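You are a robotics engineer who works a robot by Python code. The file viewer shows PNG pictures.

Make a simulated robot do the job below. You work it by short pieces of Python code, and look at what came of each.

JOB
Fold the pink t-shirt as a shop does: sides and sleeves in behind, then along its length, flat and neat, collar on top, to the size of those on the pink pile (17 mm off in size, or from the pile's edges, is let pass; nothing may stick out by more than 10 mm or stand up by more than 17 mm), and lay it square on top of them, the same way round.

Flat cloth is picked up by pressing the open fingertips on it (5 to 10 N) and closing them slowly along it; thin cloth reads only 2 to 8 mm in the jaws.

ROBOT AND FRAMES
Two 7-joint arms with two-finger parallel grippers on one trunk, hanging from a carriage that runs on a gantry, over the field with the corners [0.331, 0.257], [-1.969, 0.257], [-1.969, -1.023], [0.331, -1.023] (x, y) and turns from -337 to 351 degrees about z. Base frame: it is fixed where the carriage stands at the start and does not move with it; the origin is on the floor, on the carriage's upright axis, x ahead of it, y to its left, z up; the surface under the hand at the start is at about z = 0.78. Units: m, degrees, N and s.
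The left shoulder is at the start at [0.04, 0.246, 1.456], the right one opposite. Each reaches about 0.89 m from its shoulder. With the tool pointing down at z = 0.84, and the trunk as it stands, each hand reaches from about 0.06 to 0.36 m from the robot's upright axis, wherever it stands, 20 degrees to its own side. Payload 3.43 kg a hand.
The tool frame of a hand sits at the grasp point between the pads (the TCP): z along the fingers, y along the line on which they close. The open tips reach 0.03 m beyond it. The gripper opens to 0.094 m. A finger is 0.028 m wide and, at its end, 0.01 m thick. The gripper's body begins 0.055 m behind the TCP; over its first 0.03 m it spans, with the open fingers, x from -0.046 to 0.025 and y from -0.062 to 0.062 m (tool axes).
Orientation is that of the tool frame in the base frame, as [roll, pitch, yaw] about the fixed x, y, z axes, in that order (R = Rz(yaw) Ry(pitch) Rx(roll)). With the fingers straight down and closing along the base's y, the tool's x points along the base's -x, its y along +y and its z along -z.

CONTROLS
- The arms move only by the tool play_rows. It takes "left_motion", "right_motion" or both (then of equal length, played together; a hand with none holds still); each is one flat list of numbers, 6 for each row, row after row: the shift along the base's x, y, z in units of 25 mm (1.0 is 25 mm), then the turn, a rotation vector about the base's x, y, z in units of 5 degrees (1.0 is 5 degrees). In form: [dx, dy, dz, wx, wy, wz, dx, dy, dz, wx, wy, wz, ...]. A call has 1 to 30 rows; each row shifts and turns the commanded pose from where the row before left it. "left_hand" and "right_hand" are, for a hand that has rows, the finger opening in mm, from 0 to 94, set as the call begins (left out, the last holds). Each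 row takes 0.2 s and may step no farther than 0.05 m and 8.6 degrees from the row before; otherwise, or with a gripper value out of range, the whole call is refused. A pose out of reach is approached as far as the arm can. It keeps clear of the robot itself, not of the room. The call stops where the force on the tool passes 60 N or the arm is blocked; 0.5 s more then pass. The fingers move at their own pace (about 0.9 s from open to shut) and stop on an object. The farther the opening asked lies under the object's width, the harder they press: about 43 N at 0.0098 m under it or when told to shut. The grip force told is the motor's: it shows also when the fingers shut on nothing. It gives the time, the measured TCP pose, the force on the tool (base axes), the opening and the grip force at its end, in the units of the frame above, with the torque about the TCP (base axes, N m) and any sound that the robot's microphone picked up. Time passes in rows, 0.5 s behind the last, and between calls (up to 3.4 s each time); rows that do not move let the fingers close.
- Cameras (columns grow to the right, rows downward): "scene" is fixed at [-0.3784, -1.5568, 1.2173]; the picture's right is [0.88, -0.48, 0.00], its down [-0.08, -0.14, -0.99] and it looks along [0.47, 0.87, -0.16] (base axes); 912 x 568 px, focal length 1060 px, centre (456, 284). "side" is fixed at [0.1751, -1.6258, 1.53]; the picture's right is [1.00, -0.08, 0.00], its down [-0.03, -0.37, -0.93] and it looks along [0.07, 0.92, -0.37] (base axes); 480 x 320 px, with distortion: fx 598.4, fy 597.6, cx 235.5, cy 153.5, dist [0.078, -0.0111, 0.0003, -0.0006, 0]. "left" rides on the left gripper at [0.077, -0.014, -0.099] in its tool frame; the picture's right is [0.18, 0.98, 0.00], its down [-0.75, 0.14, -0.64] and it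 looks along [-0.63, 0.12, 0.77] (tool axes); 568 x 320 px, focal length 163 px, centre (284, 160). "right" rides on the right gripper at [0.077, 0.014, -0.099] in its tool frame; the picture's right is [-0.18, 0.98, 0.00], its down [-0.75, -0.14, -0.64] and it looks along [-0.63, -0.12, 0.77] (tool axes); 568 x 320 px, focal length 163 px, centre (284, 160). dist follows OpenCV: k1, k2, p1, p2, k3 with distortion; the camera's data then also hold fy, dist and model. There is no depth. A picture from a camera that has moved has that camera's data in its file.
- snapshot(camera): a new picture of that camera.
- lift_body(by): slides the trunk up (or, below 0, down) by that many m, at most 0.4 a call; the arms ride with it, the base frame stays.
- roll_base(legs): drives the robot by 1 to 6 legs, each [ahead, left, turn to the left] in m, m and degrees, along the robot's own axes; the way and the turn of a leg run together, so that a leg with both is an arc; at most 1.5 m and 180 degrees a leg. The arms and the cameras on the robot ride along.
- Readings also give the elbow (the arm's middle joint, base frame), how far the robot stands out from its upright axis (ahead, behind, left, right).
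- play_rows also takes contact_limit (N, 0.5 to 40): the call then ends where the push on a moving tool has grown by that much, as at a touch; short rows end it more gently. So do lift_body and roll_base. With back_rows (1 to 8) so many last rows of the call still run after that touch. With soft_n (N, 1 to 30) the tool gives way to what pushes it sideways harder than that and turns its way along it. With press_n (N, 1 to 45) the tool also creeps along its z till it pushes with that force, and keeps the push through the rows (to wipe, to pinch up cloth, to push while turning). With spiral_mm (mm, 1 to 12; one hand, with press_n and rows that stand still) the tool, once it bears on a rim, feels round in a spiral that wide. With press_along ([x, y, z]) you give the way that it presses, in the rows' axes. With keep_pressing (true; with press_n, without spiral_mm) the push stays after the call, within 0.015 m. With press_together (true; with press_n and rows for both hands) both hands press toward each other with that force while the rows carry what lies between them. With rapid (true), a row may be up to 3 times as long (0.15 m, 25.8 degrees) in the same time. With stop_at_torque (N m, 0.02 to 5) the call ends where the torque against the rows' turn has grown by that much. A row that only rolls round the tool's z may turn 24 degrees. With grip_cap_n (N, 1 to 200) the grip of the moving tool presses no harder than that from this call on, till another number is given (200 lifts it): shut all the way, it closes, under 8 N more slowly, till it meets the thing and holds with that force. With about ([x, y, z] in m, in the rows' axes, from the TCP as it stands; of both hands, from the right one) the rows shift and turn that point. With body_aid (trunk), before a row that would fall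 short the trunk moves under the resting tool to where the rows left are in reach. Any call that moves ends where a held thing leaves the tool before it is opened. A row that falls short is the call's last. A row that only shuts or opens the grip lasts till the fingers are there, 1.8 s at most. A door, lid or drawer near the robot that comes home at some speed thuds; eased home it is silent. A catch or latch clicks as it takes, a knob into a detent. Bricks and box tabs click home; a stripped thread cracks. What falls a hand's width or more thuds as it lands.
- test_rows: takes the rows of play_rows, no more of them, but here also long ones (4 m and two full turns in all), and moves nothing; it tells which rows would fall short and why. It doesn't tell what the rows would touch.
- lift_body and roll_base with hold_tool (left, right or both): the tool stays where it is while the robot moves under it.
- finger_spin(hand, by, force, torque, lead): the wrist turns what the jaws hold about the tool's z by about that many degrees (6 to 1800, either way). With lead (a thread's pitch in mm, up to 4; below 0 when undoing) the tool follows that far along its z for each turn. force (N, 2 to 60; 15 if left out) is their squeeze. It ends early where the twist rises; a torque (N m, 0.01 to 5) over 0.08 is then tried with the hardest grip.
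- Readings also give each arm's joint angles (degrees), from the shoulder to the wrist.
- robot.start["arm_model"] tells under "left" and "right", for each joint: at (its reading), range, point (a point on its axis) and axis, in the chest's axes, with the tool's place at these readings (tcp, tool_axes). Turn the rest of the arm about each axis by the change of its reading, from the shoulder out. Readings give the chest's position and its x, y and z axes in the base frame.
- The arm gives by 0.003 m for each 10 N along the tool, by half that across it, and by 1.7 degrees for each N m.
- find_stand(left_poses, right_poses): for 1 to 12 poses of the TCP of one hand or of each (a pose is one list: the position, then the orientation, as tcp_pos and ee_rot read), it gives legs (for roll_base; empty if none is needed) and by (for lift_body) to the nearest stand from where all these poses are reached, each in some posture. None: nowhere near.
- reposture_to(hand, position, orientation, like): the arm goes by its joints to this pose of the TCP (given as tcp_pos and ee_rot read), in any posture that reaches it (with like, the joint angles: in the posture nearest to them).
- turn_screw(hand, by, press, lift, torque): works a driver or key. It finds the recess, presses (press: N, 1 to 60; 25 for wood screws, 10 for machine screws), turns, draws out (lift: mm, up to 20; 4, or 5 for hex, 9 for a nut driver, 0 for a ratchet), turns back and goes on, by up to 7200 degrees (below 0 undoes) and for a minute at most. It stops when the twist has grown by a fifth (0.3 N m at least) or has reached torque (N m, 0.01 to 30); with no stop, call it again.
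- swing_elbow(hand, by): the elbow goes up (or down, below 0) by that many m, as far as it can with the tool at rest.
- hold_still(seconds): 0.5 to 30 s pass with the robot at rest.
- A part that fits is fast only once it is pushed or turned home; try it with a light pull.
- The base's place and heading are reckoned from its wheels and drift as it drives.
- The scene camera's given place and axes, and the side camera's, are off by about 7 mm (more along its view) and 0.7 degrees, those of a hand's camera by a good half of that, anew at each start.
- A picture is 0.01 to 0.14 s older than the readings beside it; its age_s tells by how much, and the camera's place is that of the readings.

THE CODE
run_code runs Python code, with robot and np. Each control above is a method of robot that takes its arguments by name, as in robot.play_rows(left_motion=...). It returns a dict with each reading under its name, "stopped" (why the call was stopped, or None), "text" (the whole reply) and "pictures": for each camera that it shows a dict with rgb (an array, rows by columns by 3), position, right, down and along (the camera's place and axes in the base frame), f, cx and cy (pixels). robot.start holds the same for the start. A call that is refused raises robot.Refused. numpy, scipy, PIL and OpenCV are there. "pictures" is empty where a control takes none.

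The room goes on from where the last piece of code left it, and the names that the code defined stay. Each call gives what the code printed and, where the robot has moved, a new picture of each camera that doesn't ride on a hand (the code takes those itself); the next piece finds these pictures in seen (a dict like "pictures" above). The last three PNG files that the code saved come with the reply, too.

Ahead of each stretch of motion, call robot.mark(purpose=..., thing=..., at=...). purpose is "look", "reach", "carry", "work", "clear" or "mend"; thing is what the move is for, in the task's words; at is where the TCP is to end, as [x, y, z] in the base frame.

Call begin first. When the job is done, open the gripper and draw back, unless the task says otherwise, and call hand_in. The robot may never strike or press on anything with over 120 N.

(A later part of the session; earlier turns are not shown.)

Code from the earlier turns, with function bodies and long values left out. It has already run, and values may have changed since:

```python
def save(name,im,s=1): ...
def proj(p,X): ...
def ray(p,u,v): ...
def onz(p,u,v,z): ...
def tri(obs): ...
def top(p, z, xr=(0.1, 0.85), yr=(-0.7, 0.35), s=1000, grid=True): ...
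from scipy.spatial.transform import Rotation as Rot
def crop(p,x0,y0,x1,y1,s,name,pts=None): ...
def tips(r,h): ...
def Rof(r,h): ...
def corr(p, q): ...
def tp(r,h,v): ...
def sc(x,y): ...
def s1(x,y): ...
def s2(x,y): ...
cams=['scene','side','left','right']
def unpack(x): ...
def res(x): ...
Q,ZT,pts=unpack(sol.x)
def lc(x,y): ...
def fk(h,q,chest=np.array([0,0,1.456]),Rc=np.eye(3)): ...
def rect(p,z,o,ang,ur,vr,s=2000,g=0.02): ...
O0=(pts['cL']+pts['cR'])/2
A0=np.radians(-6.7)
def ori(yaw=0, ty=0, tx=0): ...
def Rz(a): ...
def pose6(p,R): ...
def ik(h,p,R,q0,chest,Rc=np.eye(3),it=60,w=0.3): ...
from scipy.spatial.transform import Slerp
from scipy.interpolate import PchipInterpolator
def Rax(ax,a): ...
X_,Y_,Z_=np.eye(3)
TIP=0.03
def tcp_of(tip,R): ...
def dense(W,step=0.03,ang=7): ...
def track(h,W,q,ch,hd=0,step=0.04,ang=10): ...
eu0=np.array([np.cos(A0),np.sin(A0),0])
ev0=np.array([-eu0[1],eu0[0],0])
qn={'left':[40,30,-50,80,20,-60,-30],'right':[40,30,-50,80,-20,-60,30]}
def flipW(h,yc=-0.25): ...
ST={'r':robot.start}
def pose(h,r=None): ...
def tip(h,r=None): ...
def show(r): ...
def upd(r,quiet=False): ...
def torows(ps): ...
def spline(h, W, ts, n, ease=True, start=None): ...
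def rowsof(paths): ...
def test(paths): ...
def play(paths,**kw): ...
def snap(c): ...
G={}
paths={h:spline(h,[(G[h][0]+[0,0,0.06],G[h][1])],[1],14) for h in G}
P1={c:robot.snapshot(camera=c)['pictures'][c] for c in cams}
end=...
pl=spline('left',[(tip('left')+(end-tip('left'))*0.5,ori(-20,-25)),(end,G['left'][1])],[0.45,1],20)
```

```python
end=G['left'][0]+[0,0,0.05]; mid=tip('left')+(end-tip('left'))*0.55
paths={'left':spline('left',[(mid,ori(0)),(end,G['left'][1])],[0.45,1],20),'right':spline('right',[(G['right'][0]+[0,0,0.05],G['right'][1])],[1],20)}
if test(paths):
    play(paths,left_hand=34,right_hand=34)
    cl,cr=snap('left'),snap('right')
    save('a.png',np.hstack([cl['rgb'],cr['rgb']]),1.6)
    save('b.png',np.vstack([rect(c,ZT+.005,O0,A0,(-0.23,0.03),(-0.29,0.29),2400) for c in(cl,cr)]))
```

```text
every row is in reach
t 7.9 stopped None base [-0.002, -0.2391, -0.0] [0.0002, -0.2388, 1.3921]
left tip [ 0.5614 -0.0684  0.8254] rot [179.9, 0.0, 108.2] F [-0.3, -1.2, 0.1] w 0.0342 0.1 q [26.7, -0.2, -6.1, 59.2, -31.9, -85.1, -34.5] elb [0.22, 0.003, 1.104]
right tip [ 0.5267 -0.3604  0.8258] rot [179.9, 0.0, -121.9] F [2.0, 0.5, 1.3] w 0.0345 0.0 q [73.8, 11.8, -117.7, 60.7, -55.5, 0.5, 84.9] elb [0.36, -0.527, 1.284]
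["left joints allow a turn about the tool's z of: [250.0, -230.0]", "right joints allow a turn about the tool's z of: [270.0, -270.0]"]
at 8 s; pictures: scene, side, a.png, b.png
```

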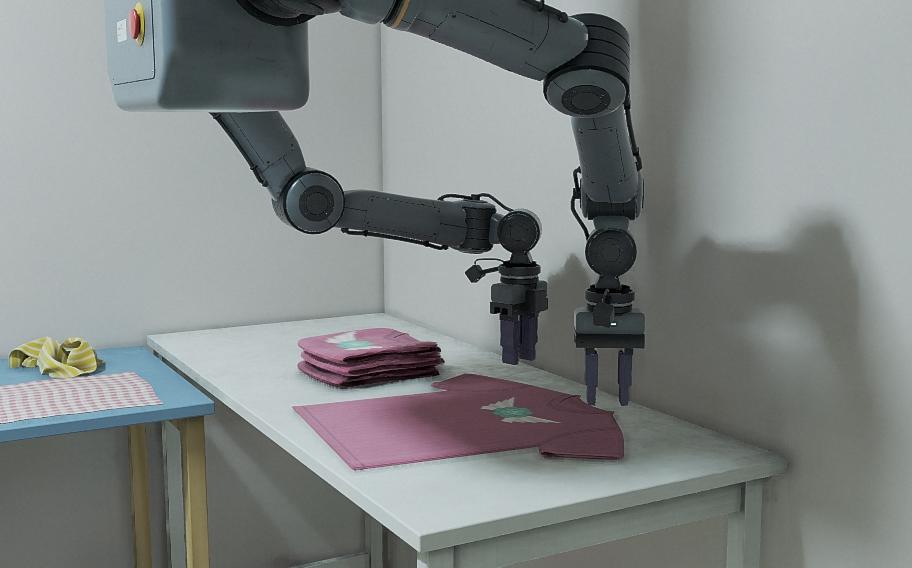

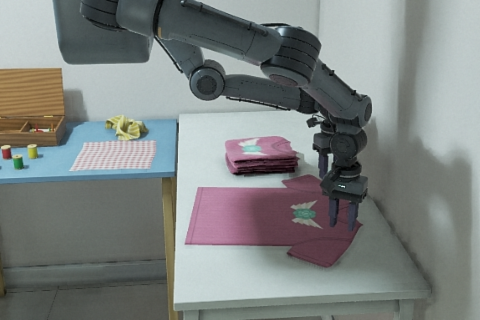

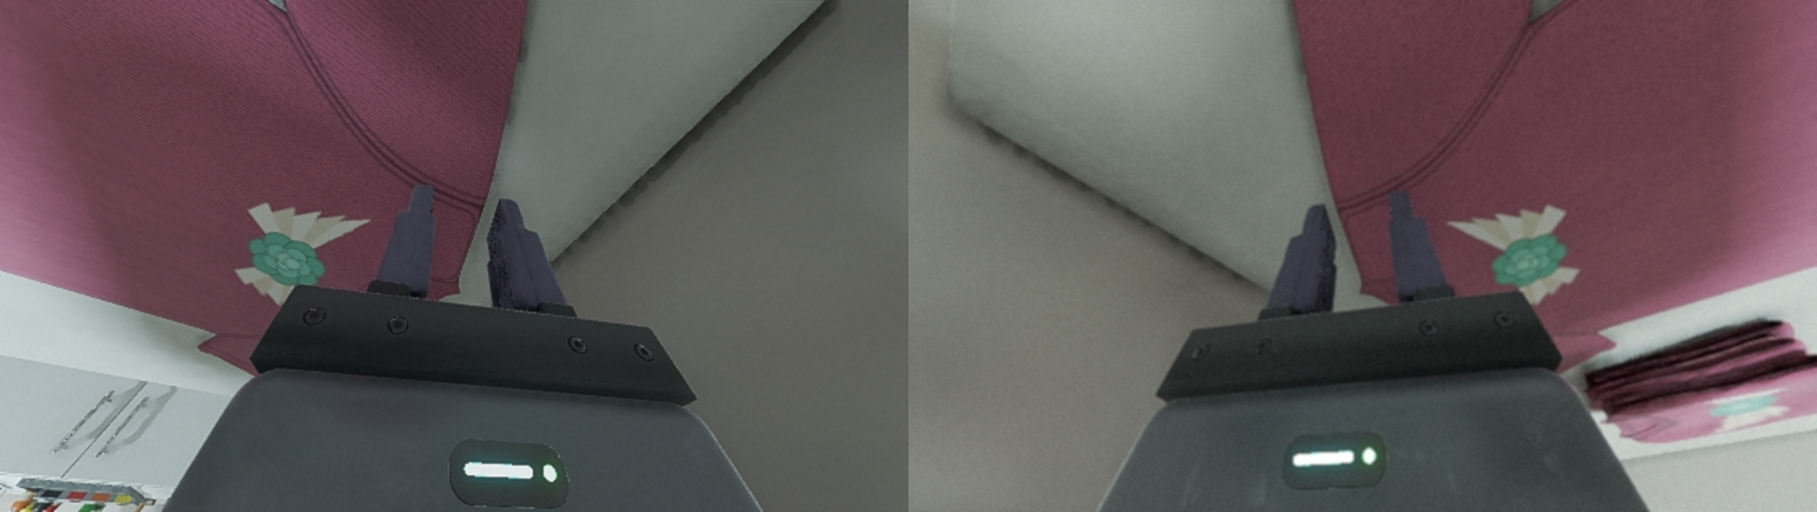

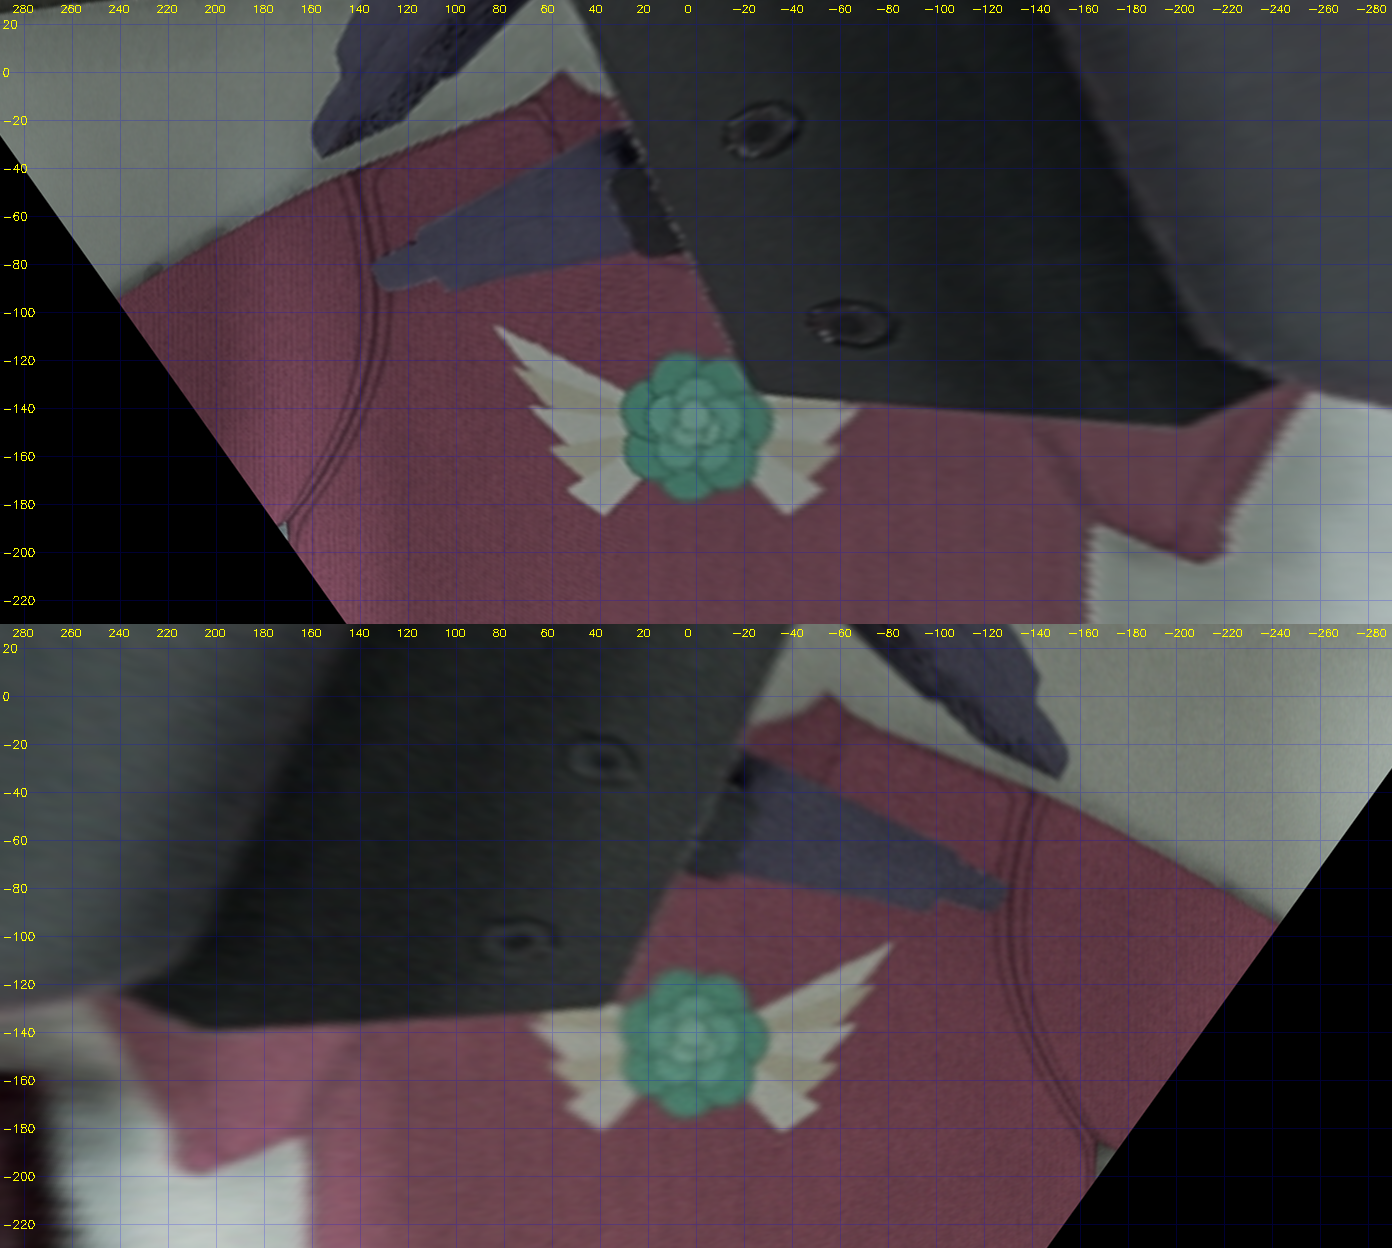

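```python
paths={h:spline(h,[(np.r_[G[h][0][:2],0.782],G[h][1])],[1],4) for h in G}
play(paths)
Z6=[0.]*6
r=upd(robot.play_rows(left_motion=Z6*4,right_motion=Z6*4,press_n=7))
cl,cr=snap('left'),snap('right')
save('a.png',np.hstack([crop(cl,200,50,370,200,5,None),crop(cr,200,50,370,200,5,None)]))
```

```text
t 9.6 stopped None base [-0.002, -0.2391, -0.0] [0.0001, -0.2387, 1.3921]
left tip [ 0.5617 -0.0689  0.7828] rot [180.0, 0.1, 108.4] F [-1.6, -0.7, 3.2] w 0.0342 0.0 q [29.2, 1.2, -11.0, 49.1, -27.9, -76.2, -35.4] elb [0.232, 0.009, 1.111]
right tip [ 0.5275 -0.3605  0.7826] rot [179.9, 0.1, -121.3] F [-1.6, 1.0, 3.9] w 0.0247 0.8 q [68.5, 7.7, -119.3, 50.3, -52.0, 2.4, 80.5] elb [0.35, -0.503, 1.254]
["left joints allow a turn about the tool's z of: [250.0, -230.0]", "right joints allow a turn about the tool's z of: [250.0, -270.0]"]
t 10.8 stopped None base [-0.002, -0.2391, -0.0] [0.0004, -0.2388, 1.3921]
left tip [ 0.5624 -0.0691  0.7825] rot [-179.9, 0.1, 108.4] F [-2.4, 0.3, 5.1] w 0.0343 0.3 q [29.4, 1.1, -10.9, 48.7, -27.9, -76.1, -35.5] elb [0.233, 0.008, 1.112]
right tip [ 0.5279 -0.3612  0.7823] rot [179.8, 0.1, -121.3] F [-0.3, -0.1, 8.5] w 0.0345 0.1 q [68.4, 7.7, -119.3, 50.2, -51.9, 2.5, 80.3] elb [0.35, -0.503, 1.253]
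["left joints allow a turn about the tool's z of: [250.0, -230.0]", "right joints allow a turn about the tool's z of: [250.0, -270.0]"]
at 11 s; pictures: scene, side, a.png
```

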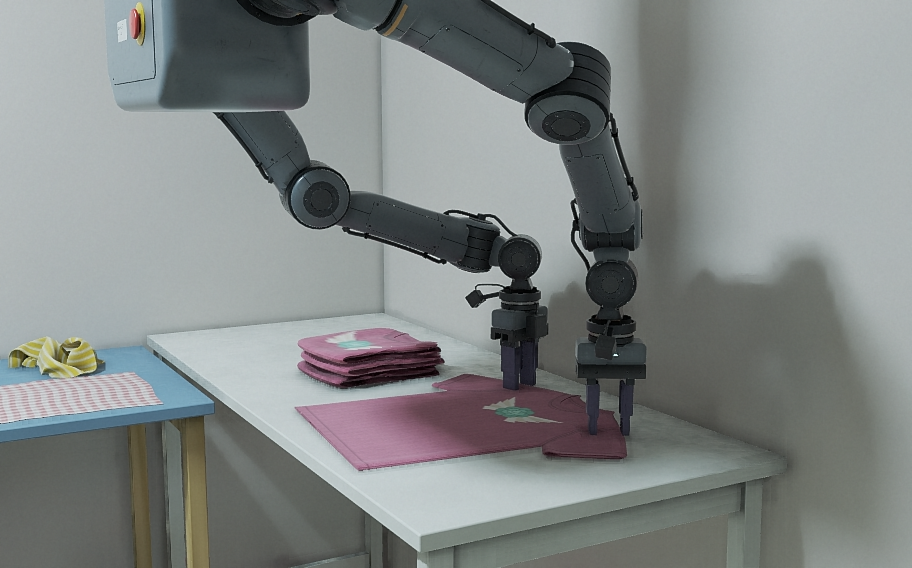

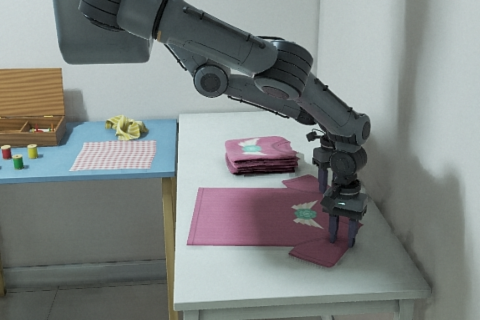

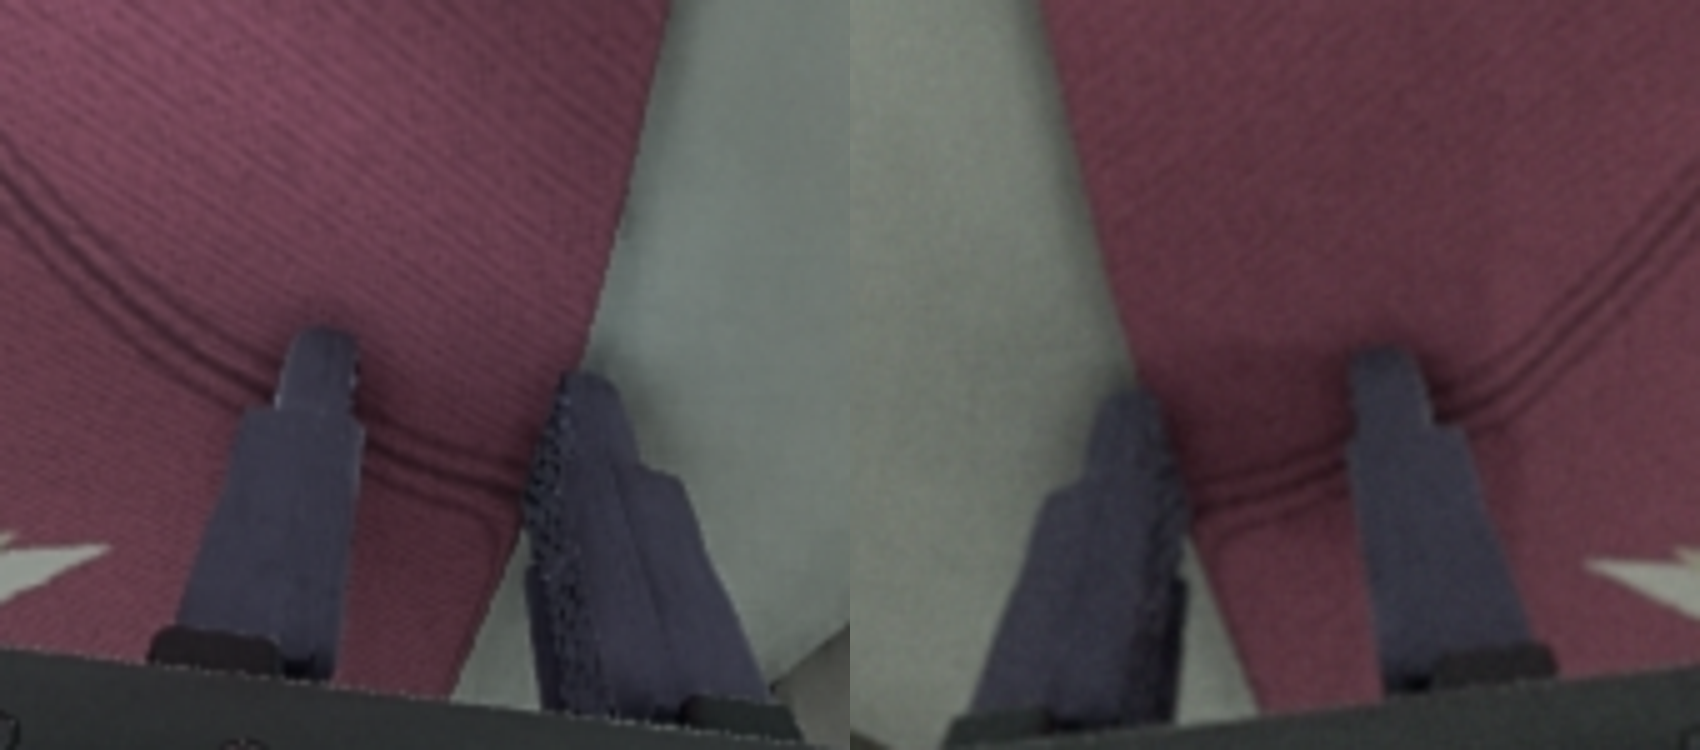

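```python
robot.mark(purpose='work',thing='pink t-shirt, pinch the shoulders',at=[float(v) for v in pose('left')[0]])
r=upd(robot.play_rows(left_motion=Z6*8,right_motion=Z6*8,left_hand=0,right_hand=0,press_n=7,grip_cap_n=7.5))
cl,cr=snap('left'),snap('right')
save('a.png',np.hstack([crop(cl,200,50,370,200,5,None),crop(cr,200,50,370,200,5,None)]))
crop(snap('scene'),420,340,680,480,5,'b.png');
```

```text
t 17.2 stopped None base [-0.002, -0.2391, -0.0] [0.0006, -0.2386, 1.3921]
left tip [ 0.5631 -0.0693  0.7825] rot [180.0, 0.2, 108.5] F [-1.4, -1.5, 6.5] w 0.0048 9.0 q [29.4, 1.1, -11.0, 48.7, -27.9, -75.9, -35.3] elb [0.233, 0.008, 1.112]
right tip [ 0.5281 -0.3601  0.7825] rot [-179.9, 0.1, -121.5] F [-0.3, 2.5, 7.8] w 0.0048 9.3 q [68.3, 7.8, -118.7, 50.4, -52.2, 1.6, 80.3] elb [0.35, -0.504, 1.252]
["left joints allow a turn about the tool's z of: [250.0, -250.0]", "right joints allow a turn about the tool's z of: [250.0, -270.0]"]
at 17 s; pictures: scene, side, a.png, b.png
```

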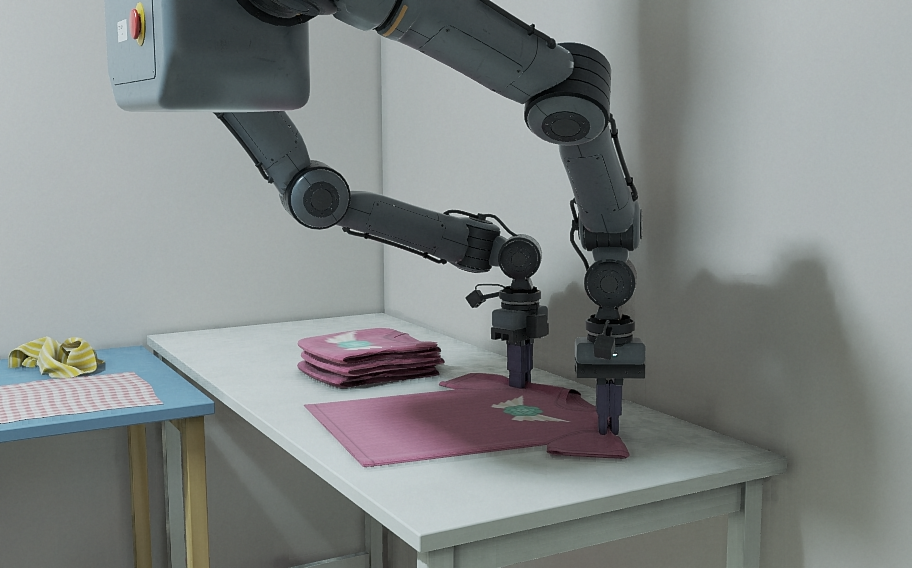

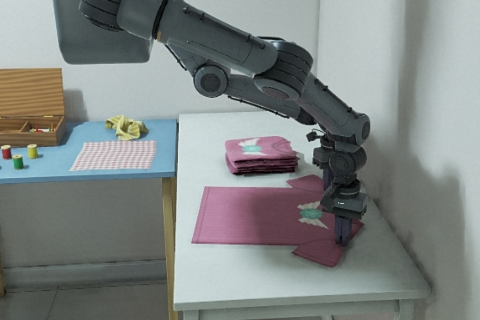

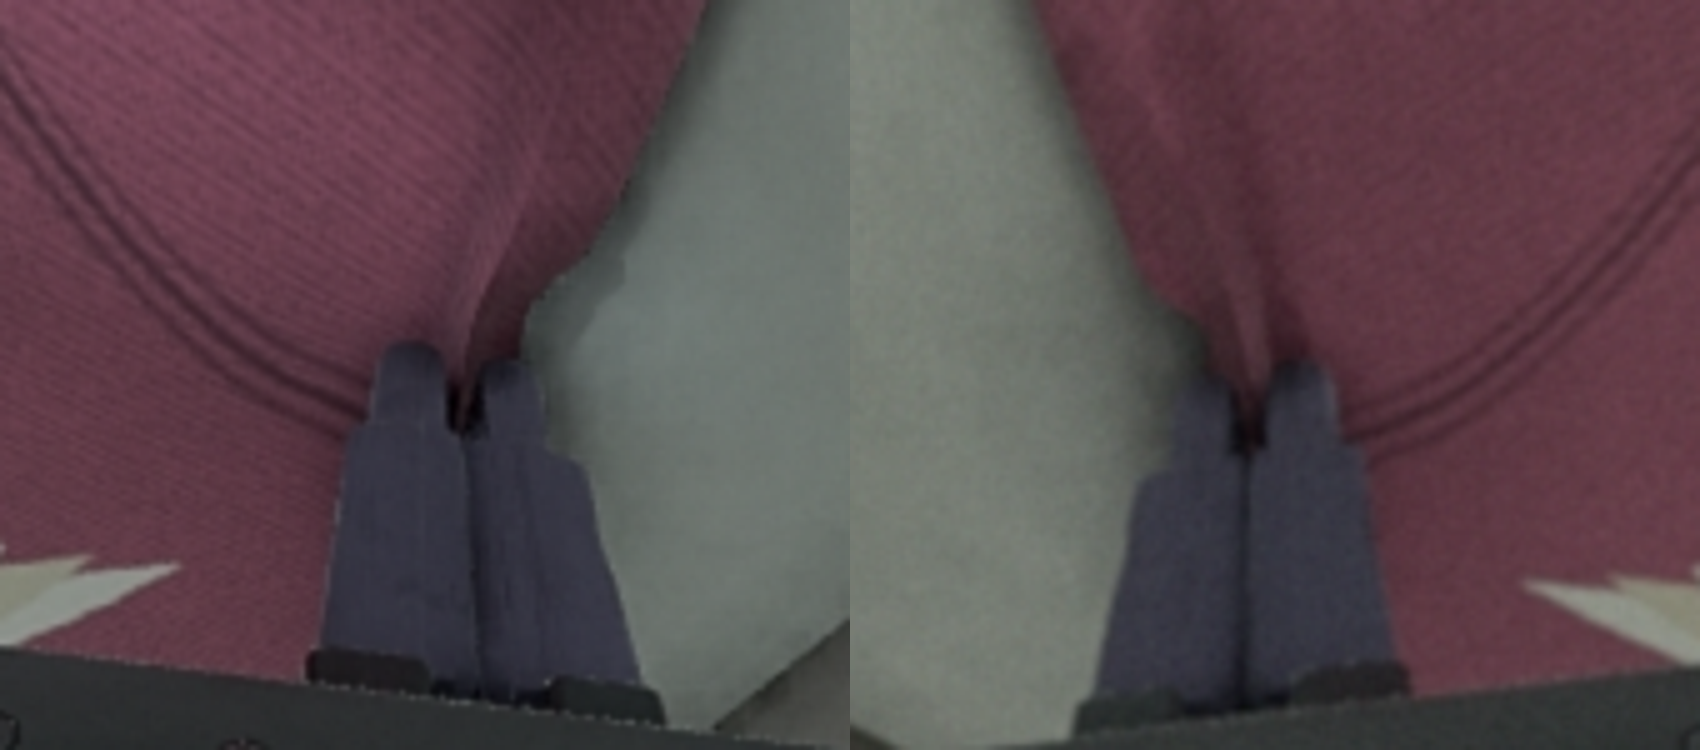

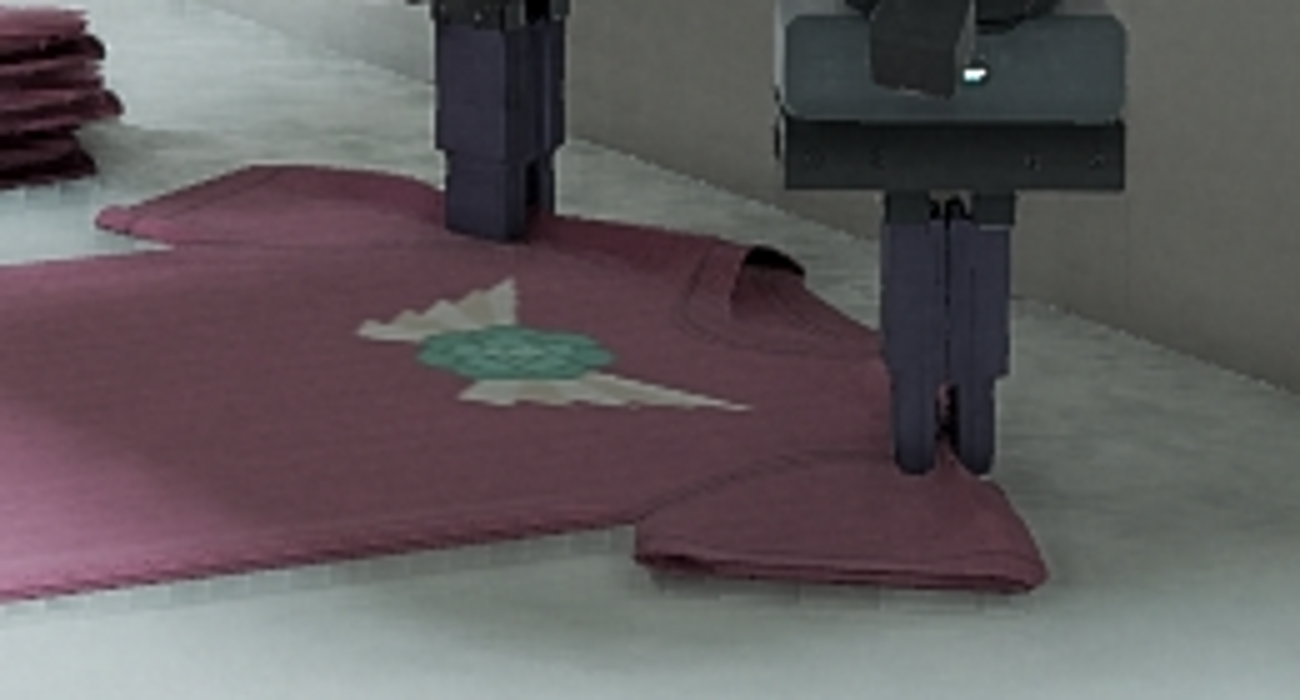

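```python
SG={'left':1,'right':-1}; YC=-0.25
def Rq(h,th,roll=20): return Rax(Y_,th)@Rax(X_,-SG[h]*roll)@ori(-SG[h]*90)
def liftW(h):
    s=SG[h]; t=tip(h)
    return [(np.array([t[0]+0.003,t[1]-0.003,0.86]),Slerp([0,1],Rot.from_matrix([pose(h)[1],Rq(h,-35)]))(0.35).as_matrix()),
            (np.array([0.555,YC+0.015+s*0.144,1.0]),Rq(h,-38)),(np.array([0.565,YC+s*0.144,1.19]),Rq(h,-68))]
paths={h:spline(h,liftW(h),[0.2,0.55,1],20) for h in SG}
down={h:spline(h,[(np.array([0.35,YC+SG[h]*.144,0.99]),Rq(h,-65)),(np.array([0.15,YC+SG[h]*.144,0.805]),Rq(h,-65))],[.5,1],20,start=paths[h][-1]) for h in SG}
full={h:paths[h][::2]+down[h][2::2] for h in SG}
print(robot.test_rows(**{h+'_motion':torows(full[h]) for h in SG})['text'])
if test(paths):
    robot.mark(purpose='work',thing='pink t-shirt, turn it face down',at=[float(v) for v in paths['left'][-1][0]])
    play(paths,left_hand=0,right_hand=0,grip_cap_n=25)
    cl,cr=snap('left'),snap('right')
    save('a.png',np.hstack([cl['rgb'],cr['rgb']]),1.6)
```

```text
every row is in reach
every row is in reach
t 21.8 stopped None base [-0.002, -0.2391, -0.0] [0.0, -0.2387, 1.3906]
left tip [ 0.5633 -0.1057  1.1859] rot [111.0, 7.5, 71.4] F [-1.6, -0.2, -2.7] w 0.0039 22.3 q [5.1, -5.1, 6.2, 127.8, -48.4, -58.5, -54.1] elb [0.101, -0.019, 1.057]
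right tip [ 0.5638 -0.3956  1.1871] rot [-111.1, 7.2, -71.4] F [0.9, 0.9, 2.2] w 0.0039 22.1 q [98.0, 62.2, -122.3, 129.6, 5.4, -43.9, 10.0] elb [0.222, -0.772, 1.399]
["left joints allow a turn about the tool's z of: [160.0, -10.0]", "right joints allow a turn about the tool's z of: [170.0, -190.0]"]
at 23 s; pictures: scene, side, a.png
```

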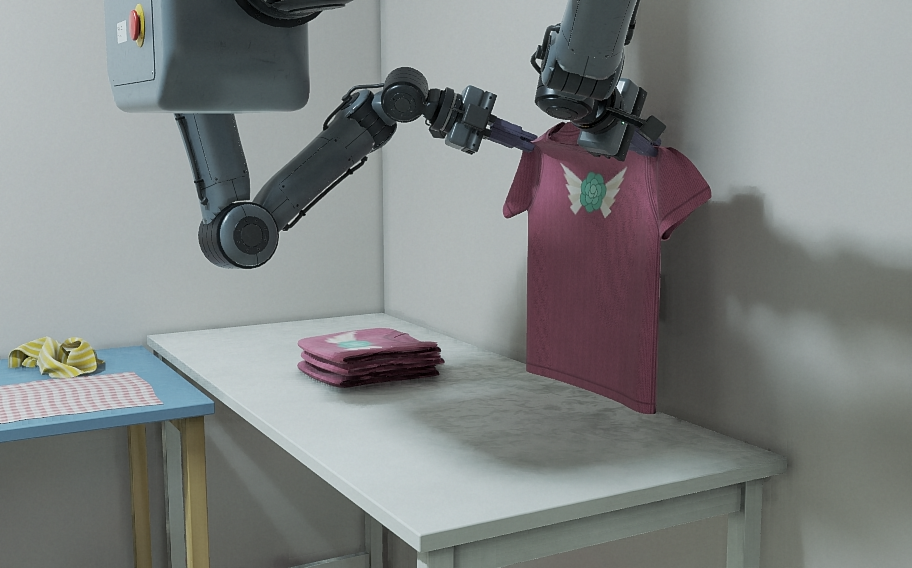

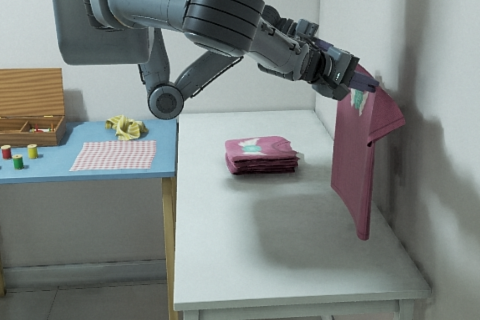

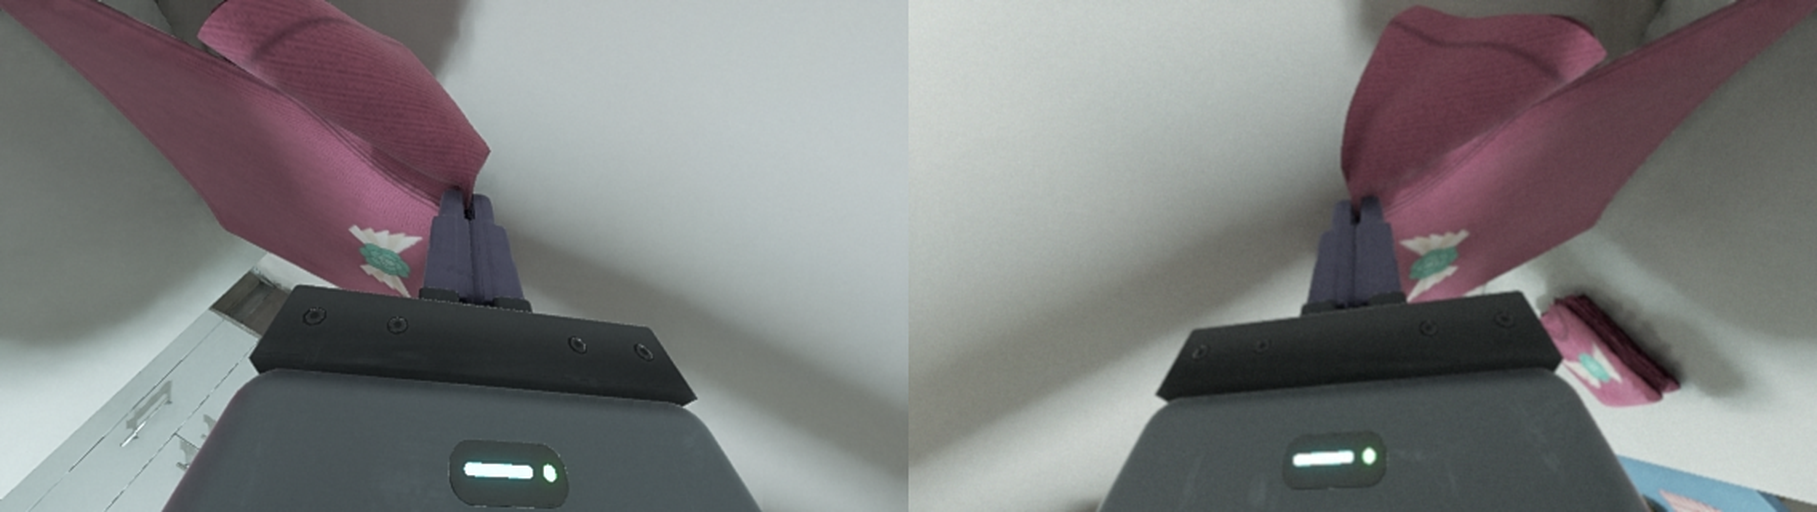

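```python
down={h:spline(h,[(np.array([0.50,YC+SG[h]*.145,1.14]),Rq(h,-68)),(np.array([0.345,YC+SG[h]*.145,0.985]),Rq(h,-65)),(np.array([0.225,YC+SG[h]*.145,0.86]),Rq(h,-62)),(np.array([0.182,YC+SG[h]*.145,0.818]),Rq(h,-60))],[.15,.55,.86,1],26) for h in SG}
if test(down):
    robot.mark(purpose='work',thing='pink t-shirt, lay it face down',at=[float(v) for v in down['left'][-1][0]])
    play(down)
    cl,cr=snap('left'),snap('right'); cs,cd=snap('scene'),snap('side')
    save('a.png',np.hstack([cl['rgb'],cr['rgb']]),1.6)
    save('b.png',np.hstack([top(c,0.783,xr=(0.02,0.7),yr=(-0.58,0.08),s=1300) for c in(cs,cd)]))
    crop(cs,230,340,680,540,3.5,'c.png')
```

```text
every row is in reach
t 28.7 stopped None base [-0.002, -0.2391, -0.0] [0.0001, -0.2388, 1.3907]
left tip [ 0.1815 -0.105   0.819 ] rot [118.3, 9.6, 72.7] F [-0.1, -0.7, -1.8] w 0.0039 22.4 q [-59.0, -4.8, 2.7, 105.2, -25.0, 11.8, -98.7] elb [-0.234, -0.02, 1.19]
right tip [ 0.1822 -0.3946  0.8181] rot [-118.2, 10.0, -72.4] F [1.2, 0.4, 2.5] w 0.0039 22.2 q [-3.6, 45.7, -103.7, 99.5, 71.9, -5.5, -47.7] elb [0.017, -0.706, 1.133]
["left joints allow a turn about the tool's z of: [100.0, -40.0]", "right joints allow a turn about the tool's z of: [230.0, -120.0]"]
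at 29 s; pictures: scene, side, a.png, b.png, c.png
```

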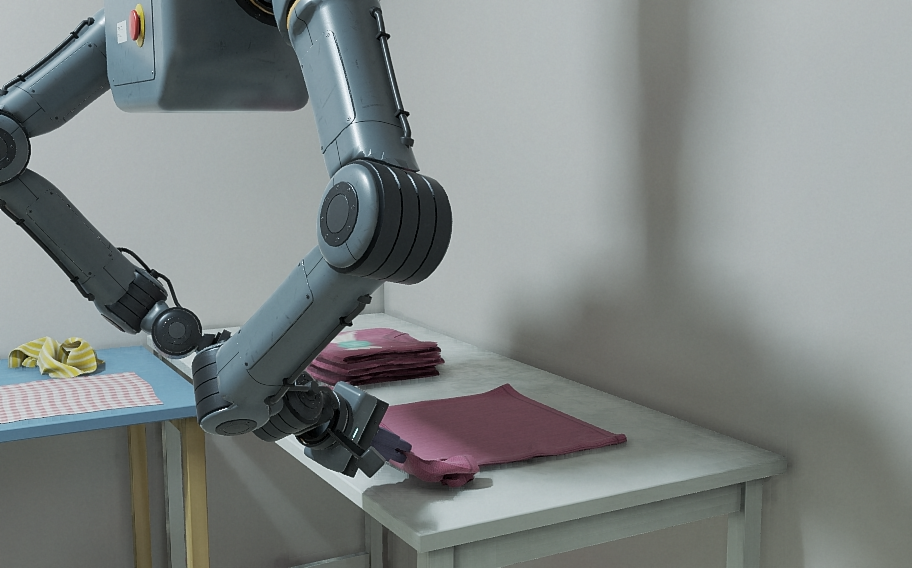

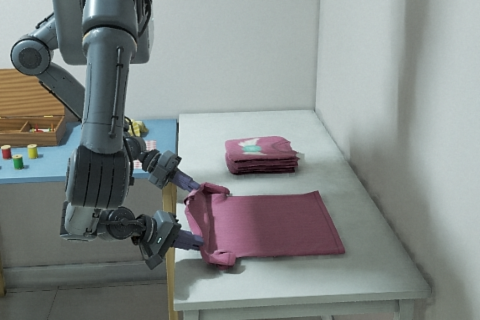

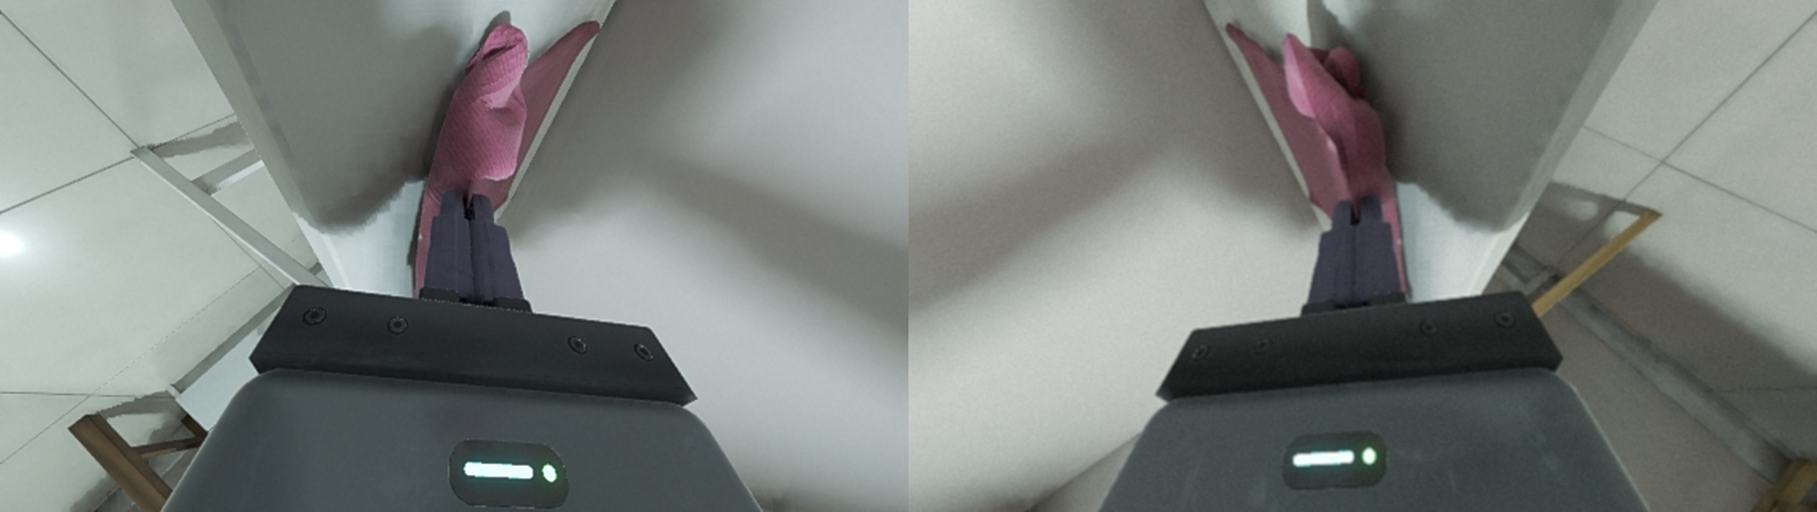

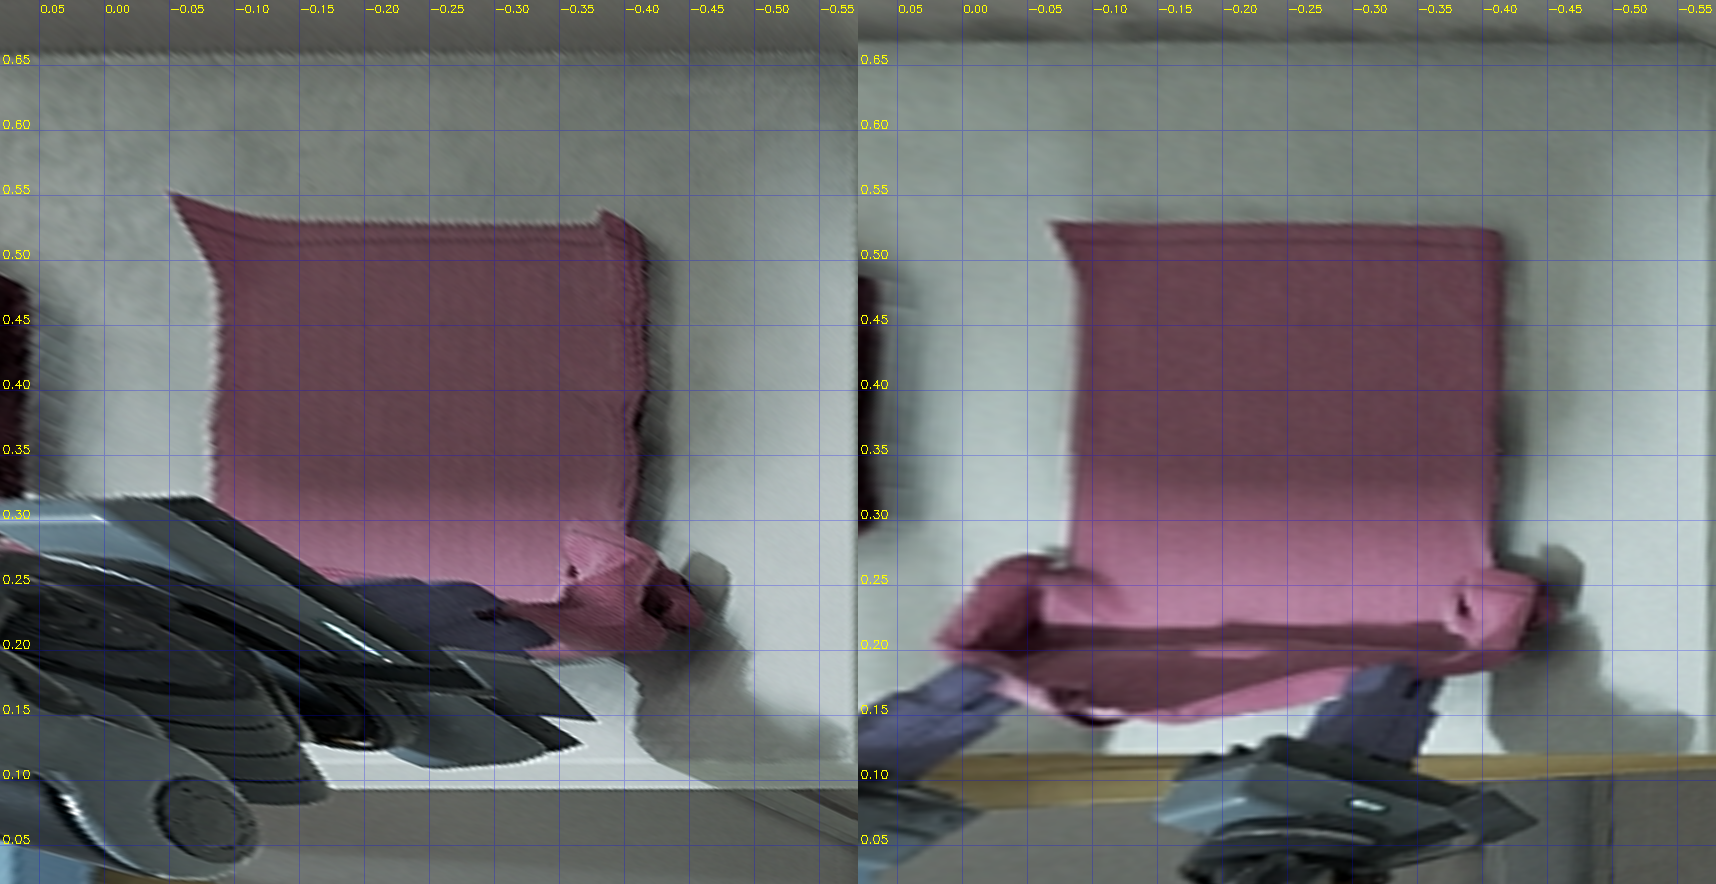

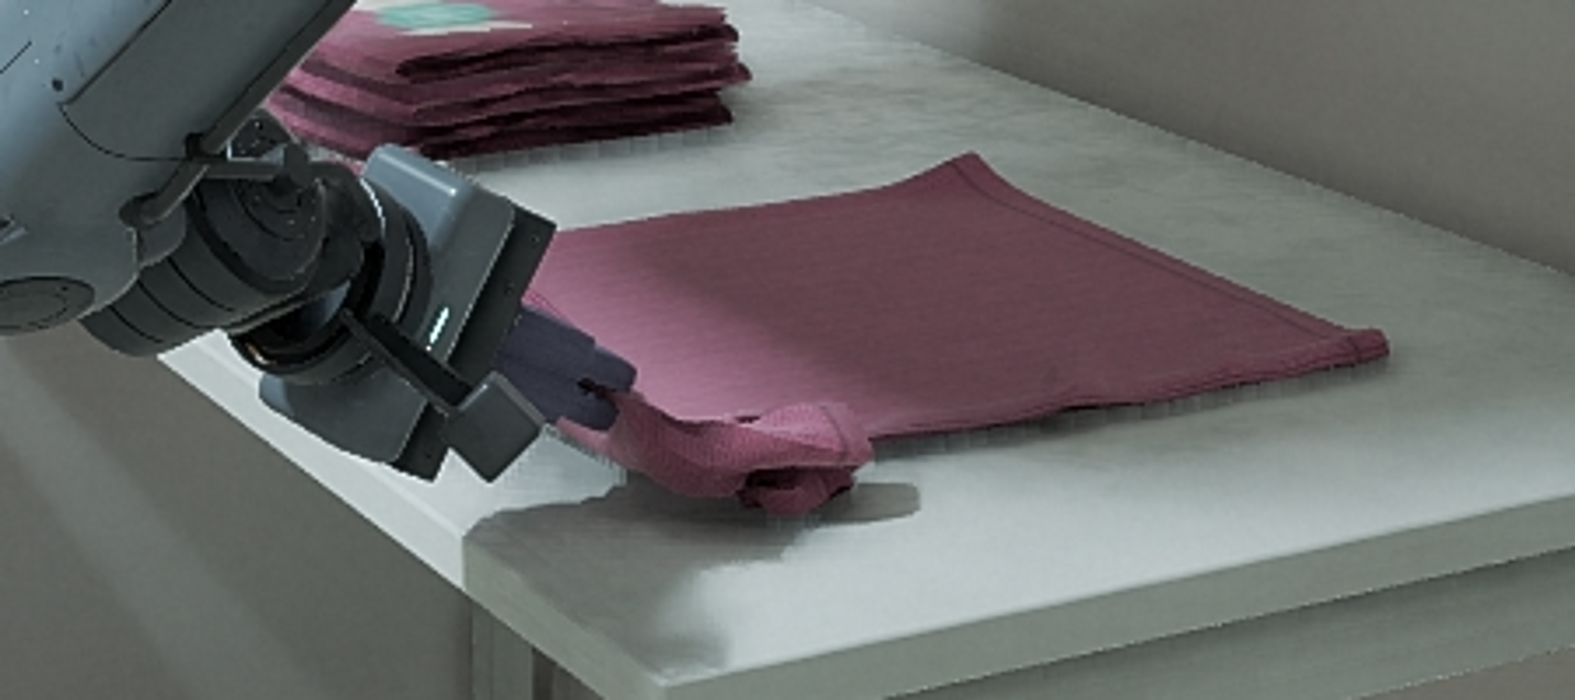

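```python
def avg(c,n=4):
    ps=[snap(c) for i in range(n)]; p=dict(ps[0]); p['rgb']=np.mean([q['rgb'].astype(float) for q in ps],0).astype(np.uint8); return p
def gam(im,g=0.7): return (255*(im/255.)**g).astype(np.uint8)
cd=avg('side');cs=avg('scene')
save('a.png',gam(crop(cd,165,170,265,280,10,None)))
save('b.png',gam(crop(cs,360,410,500,500,10,None)))
save('c.png',gam(np.hstack([crop(cl,230,0,390,190,5,None),crop(cr,180,0,340,190,5,None)])))
```

```text
at 29 s; pictures: a.png, b.png, c.png
```

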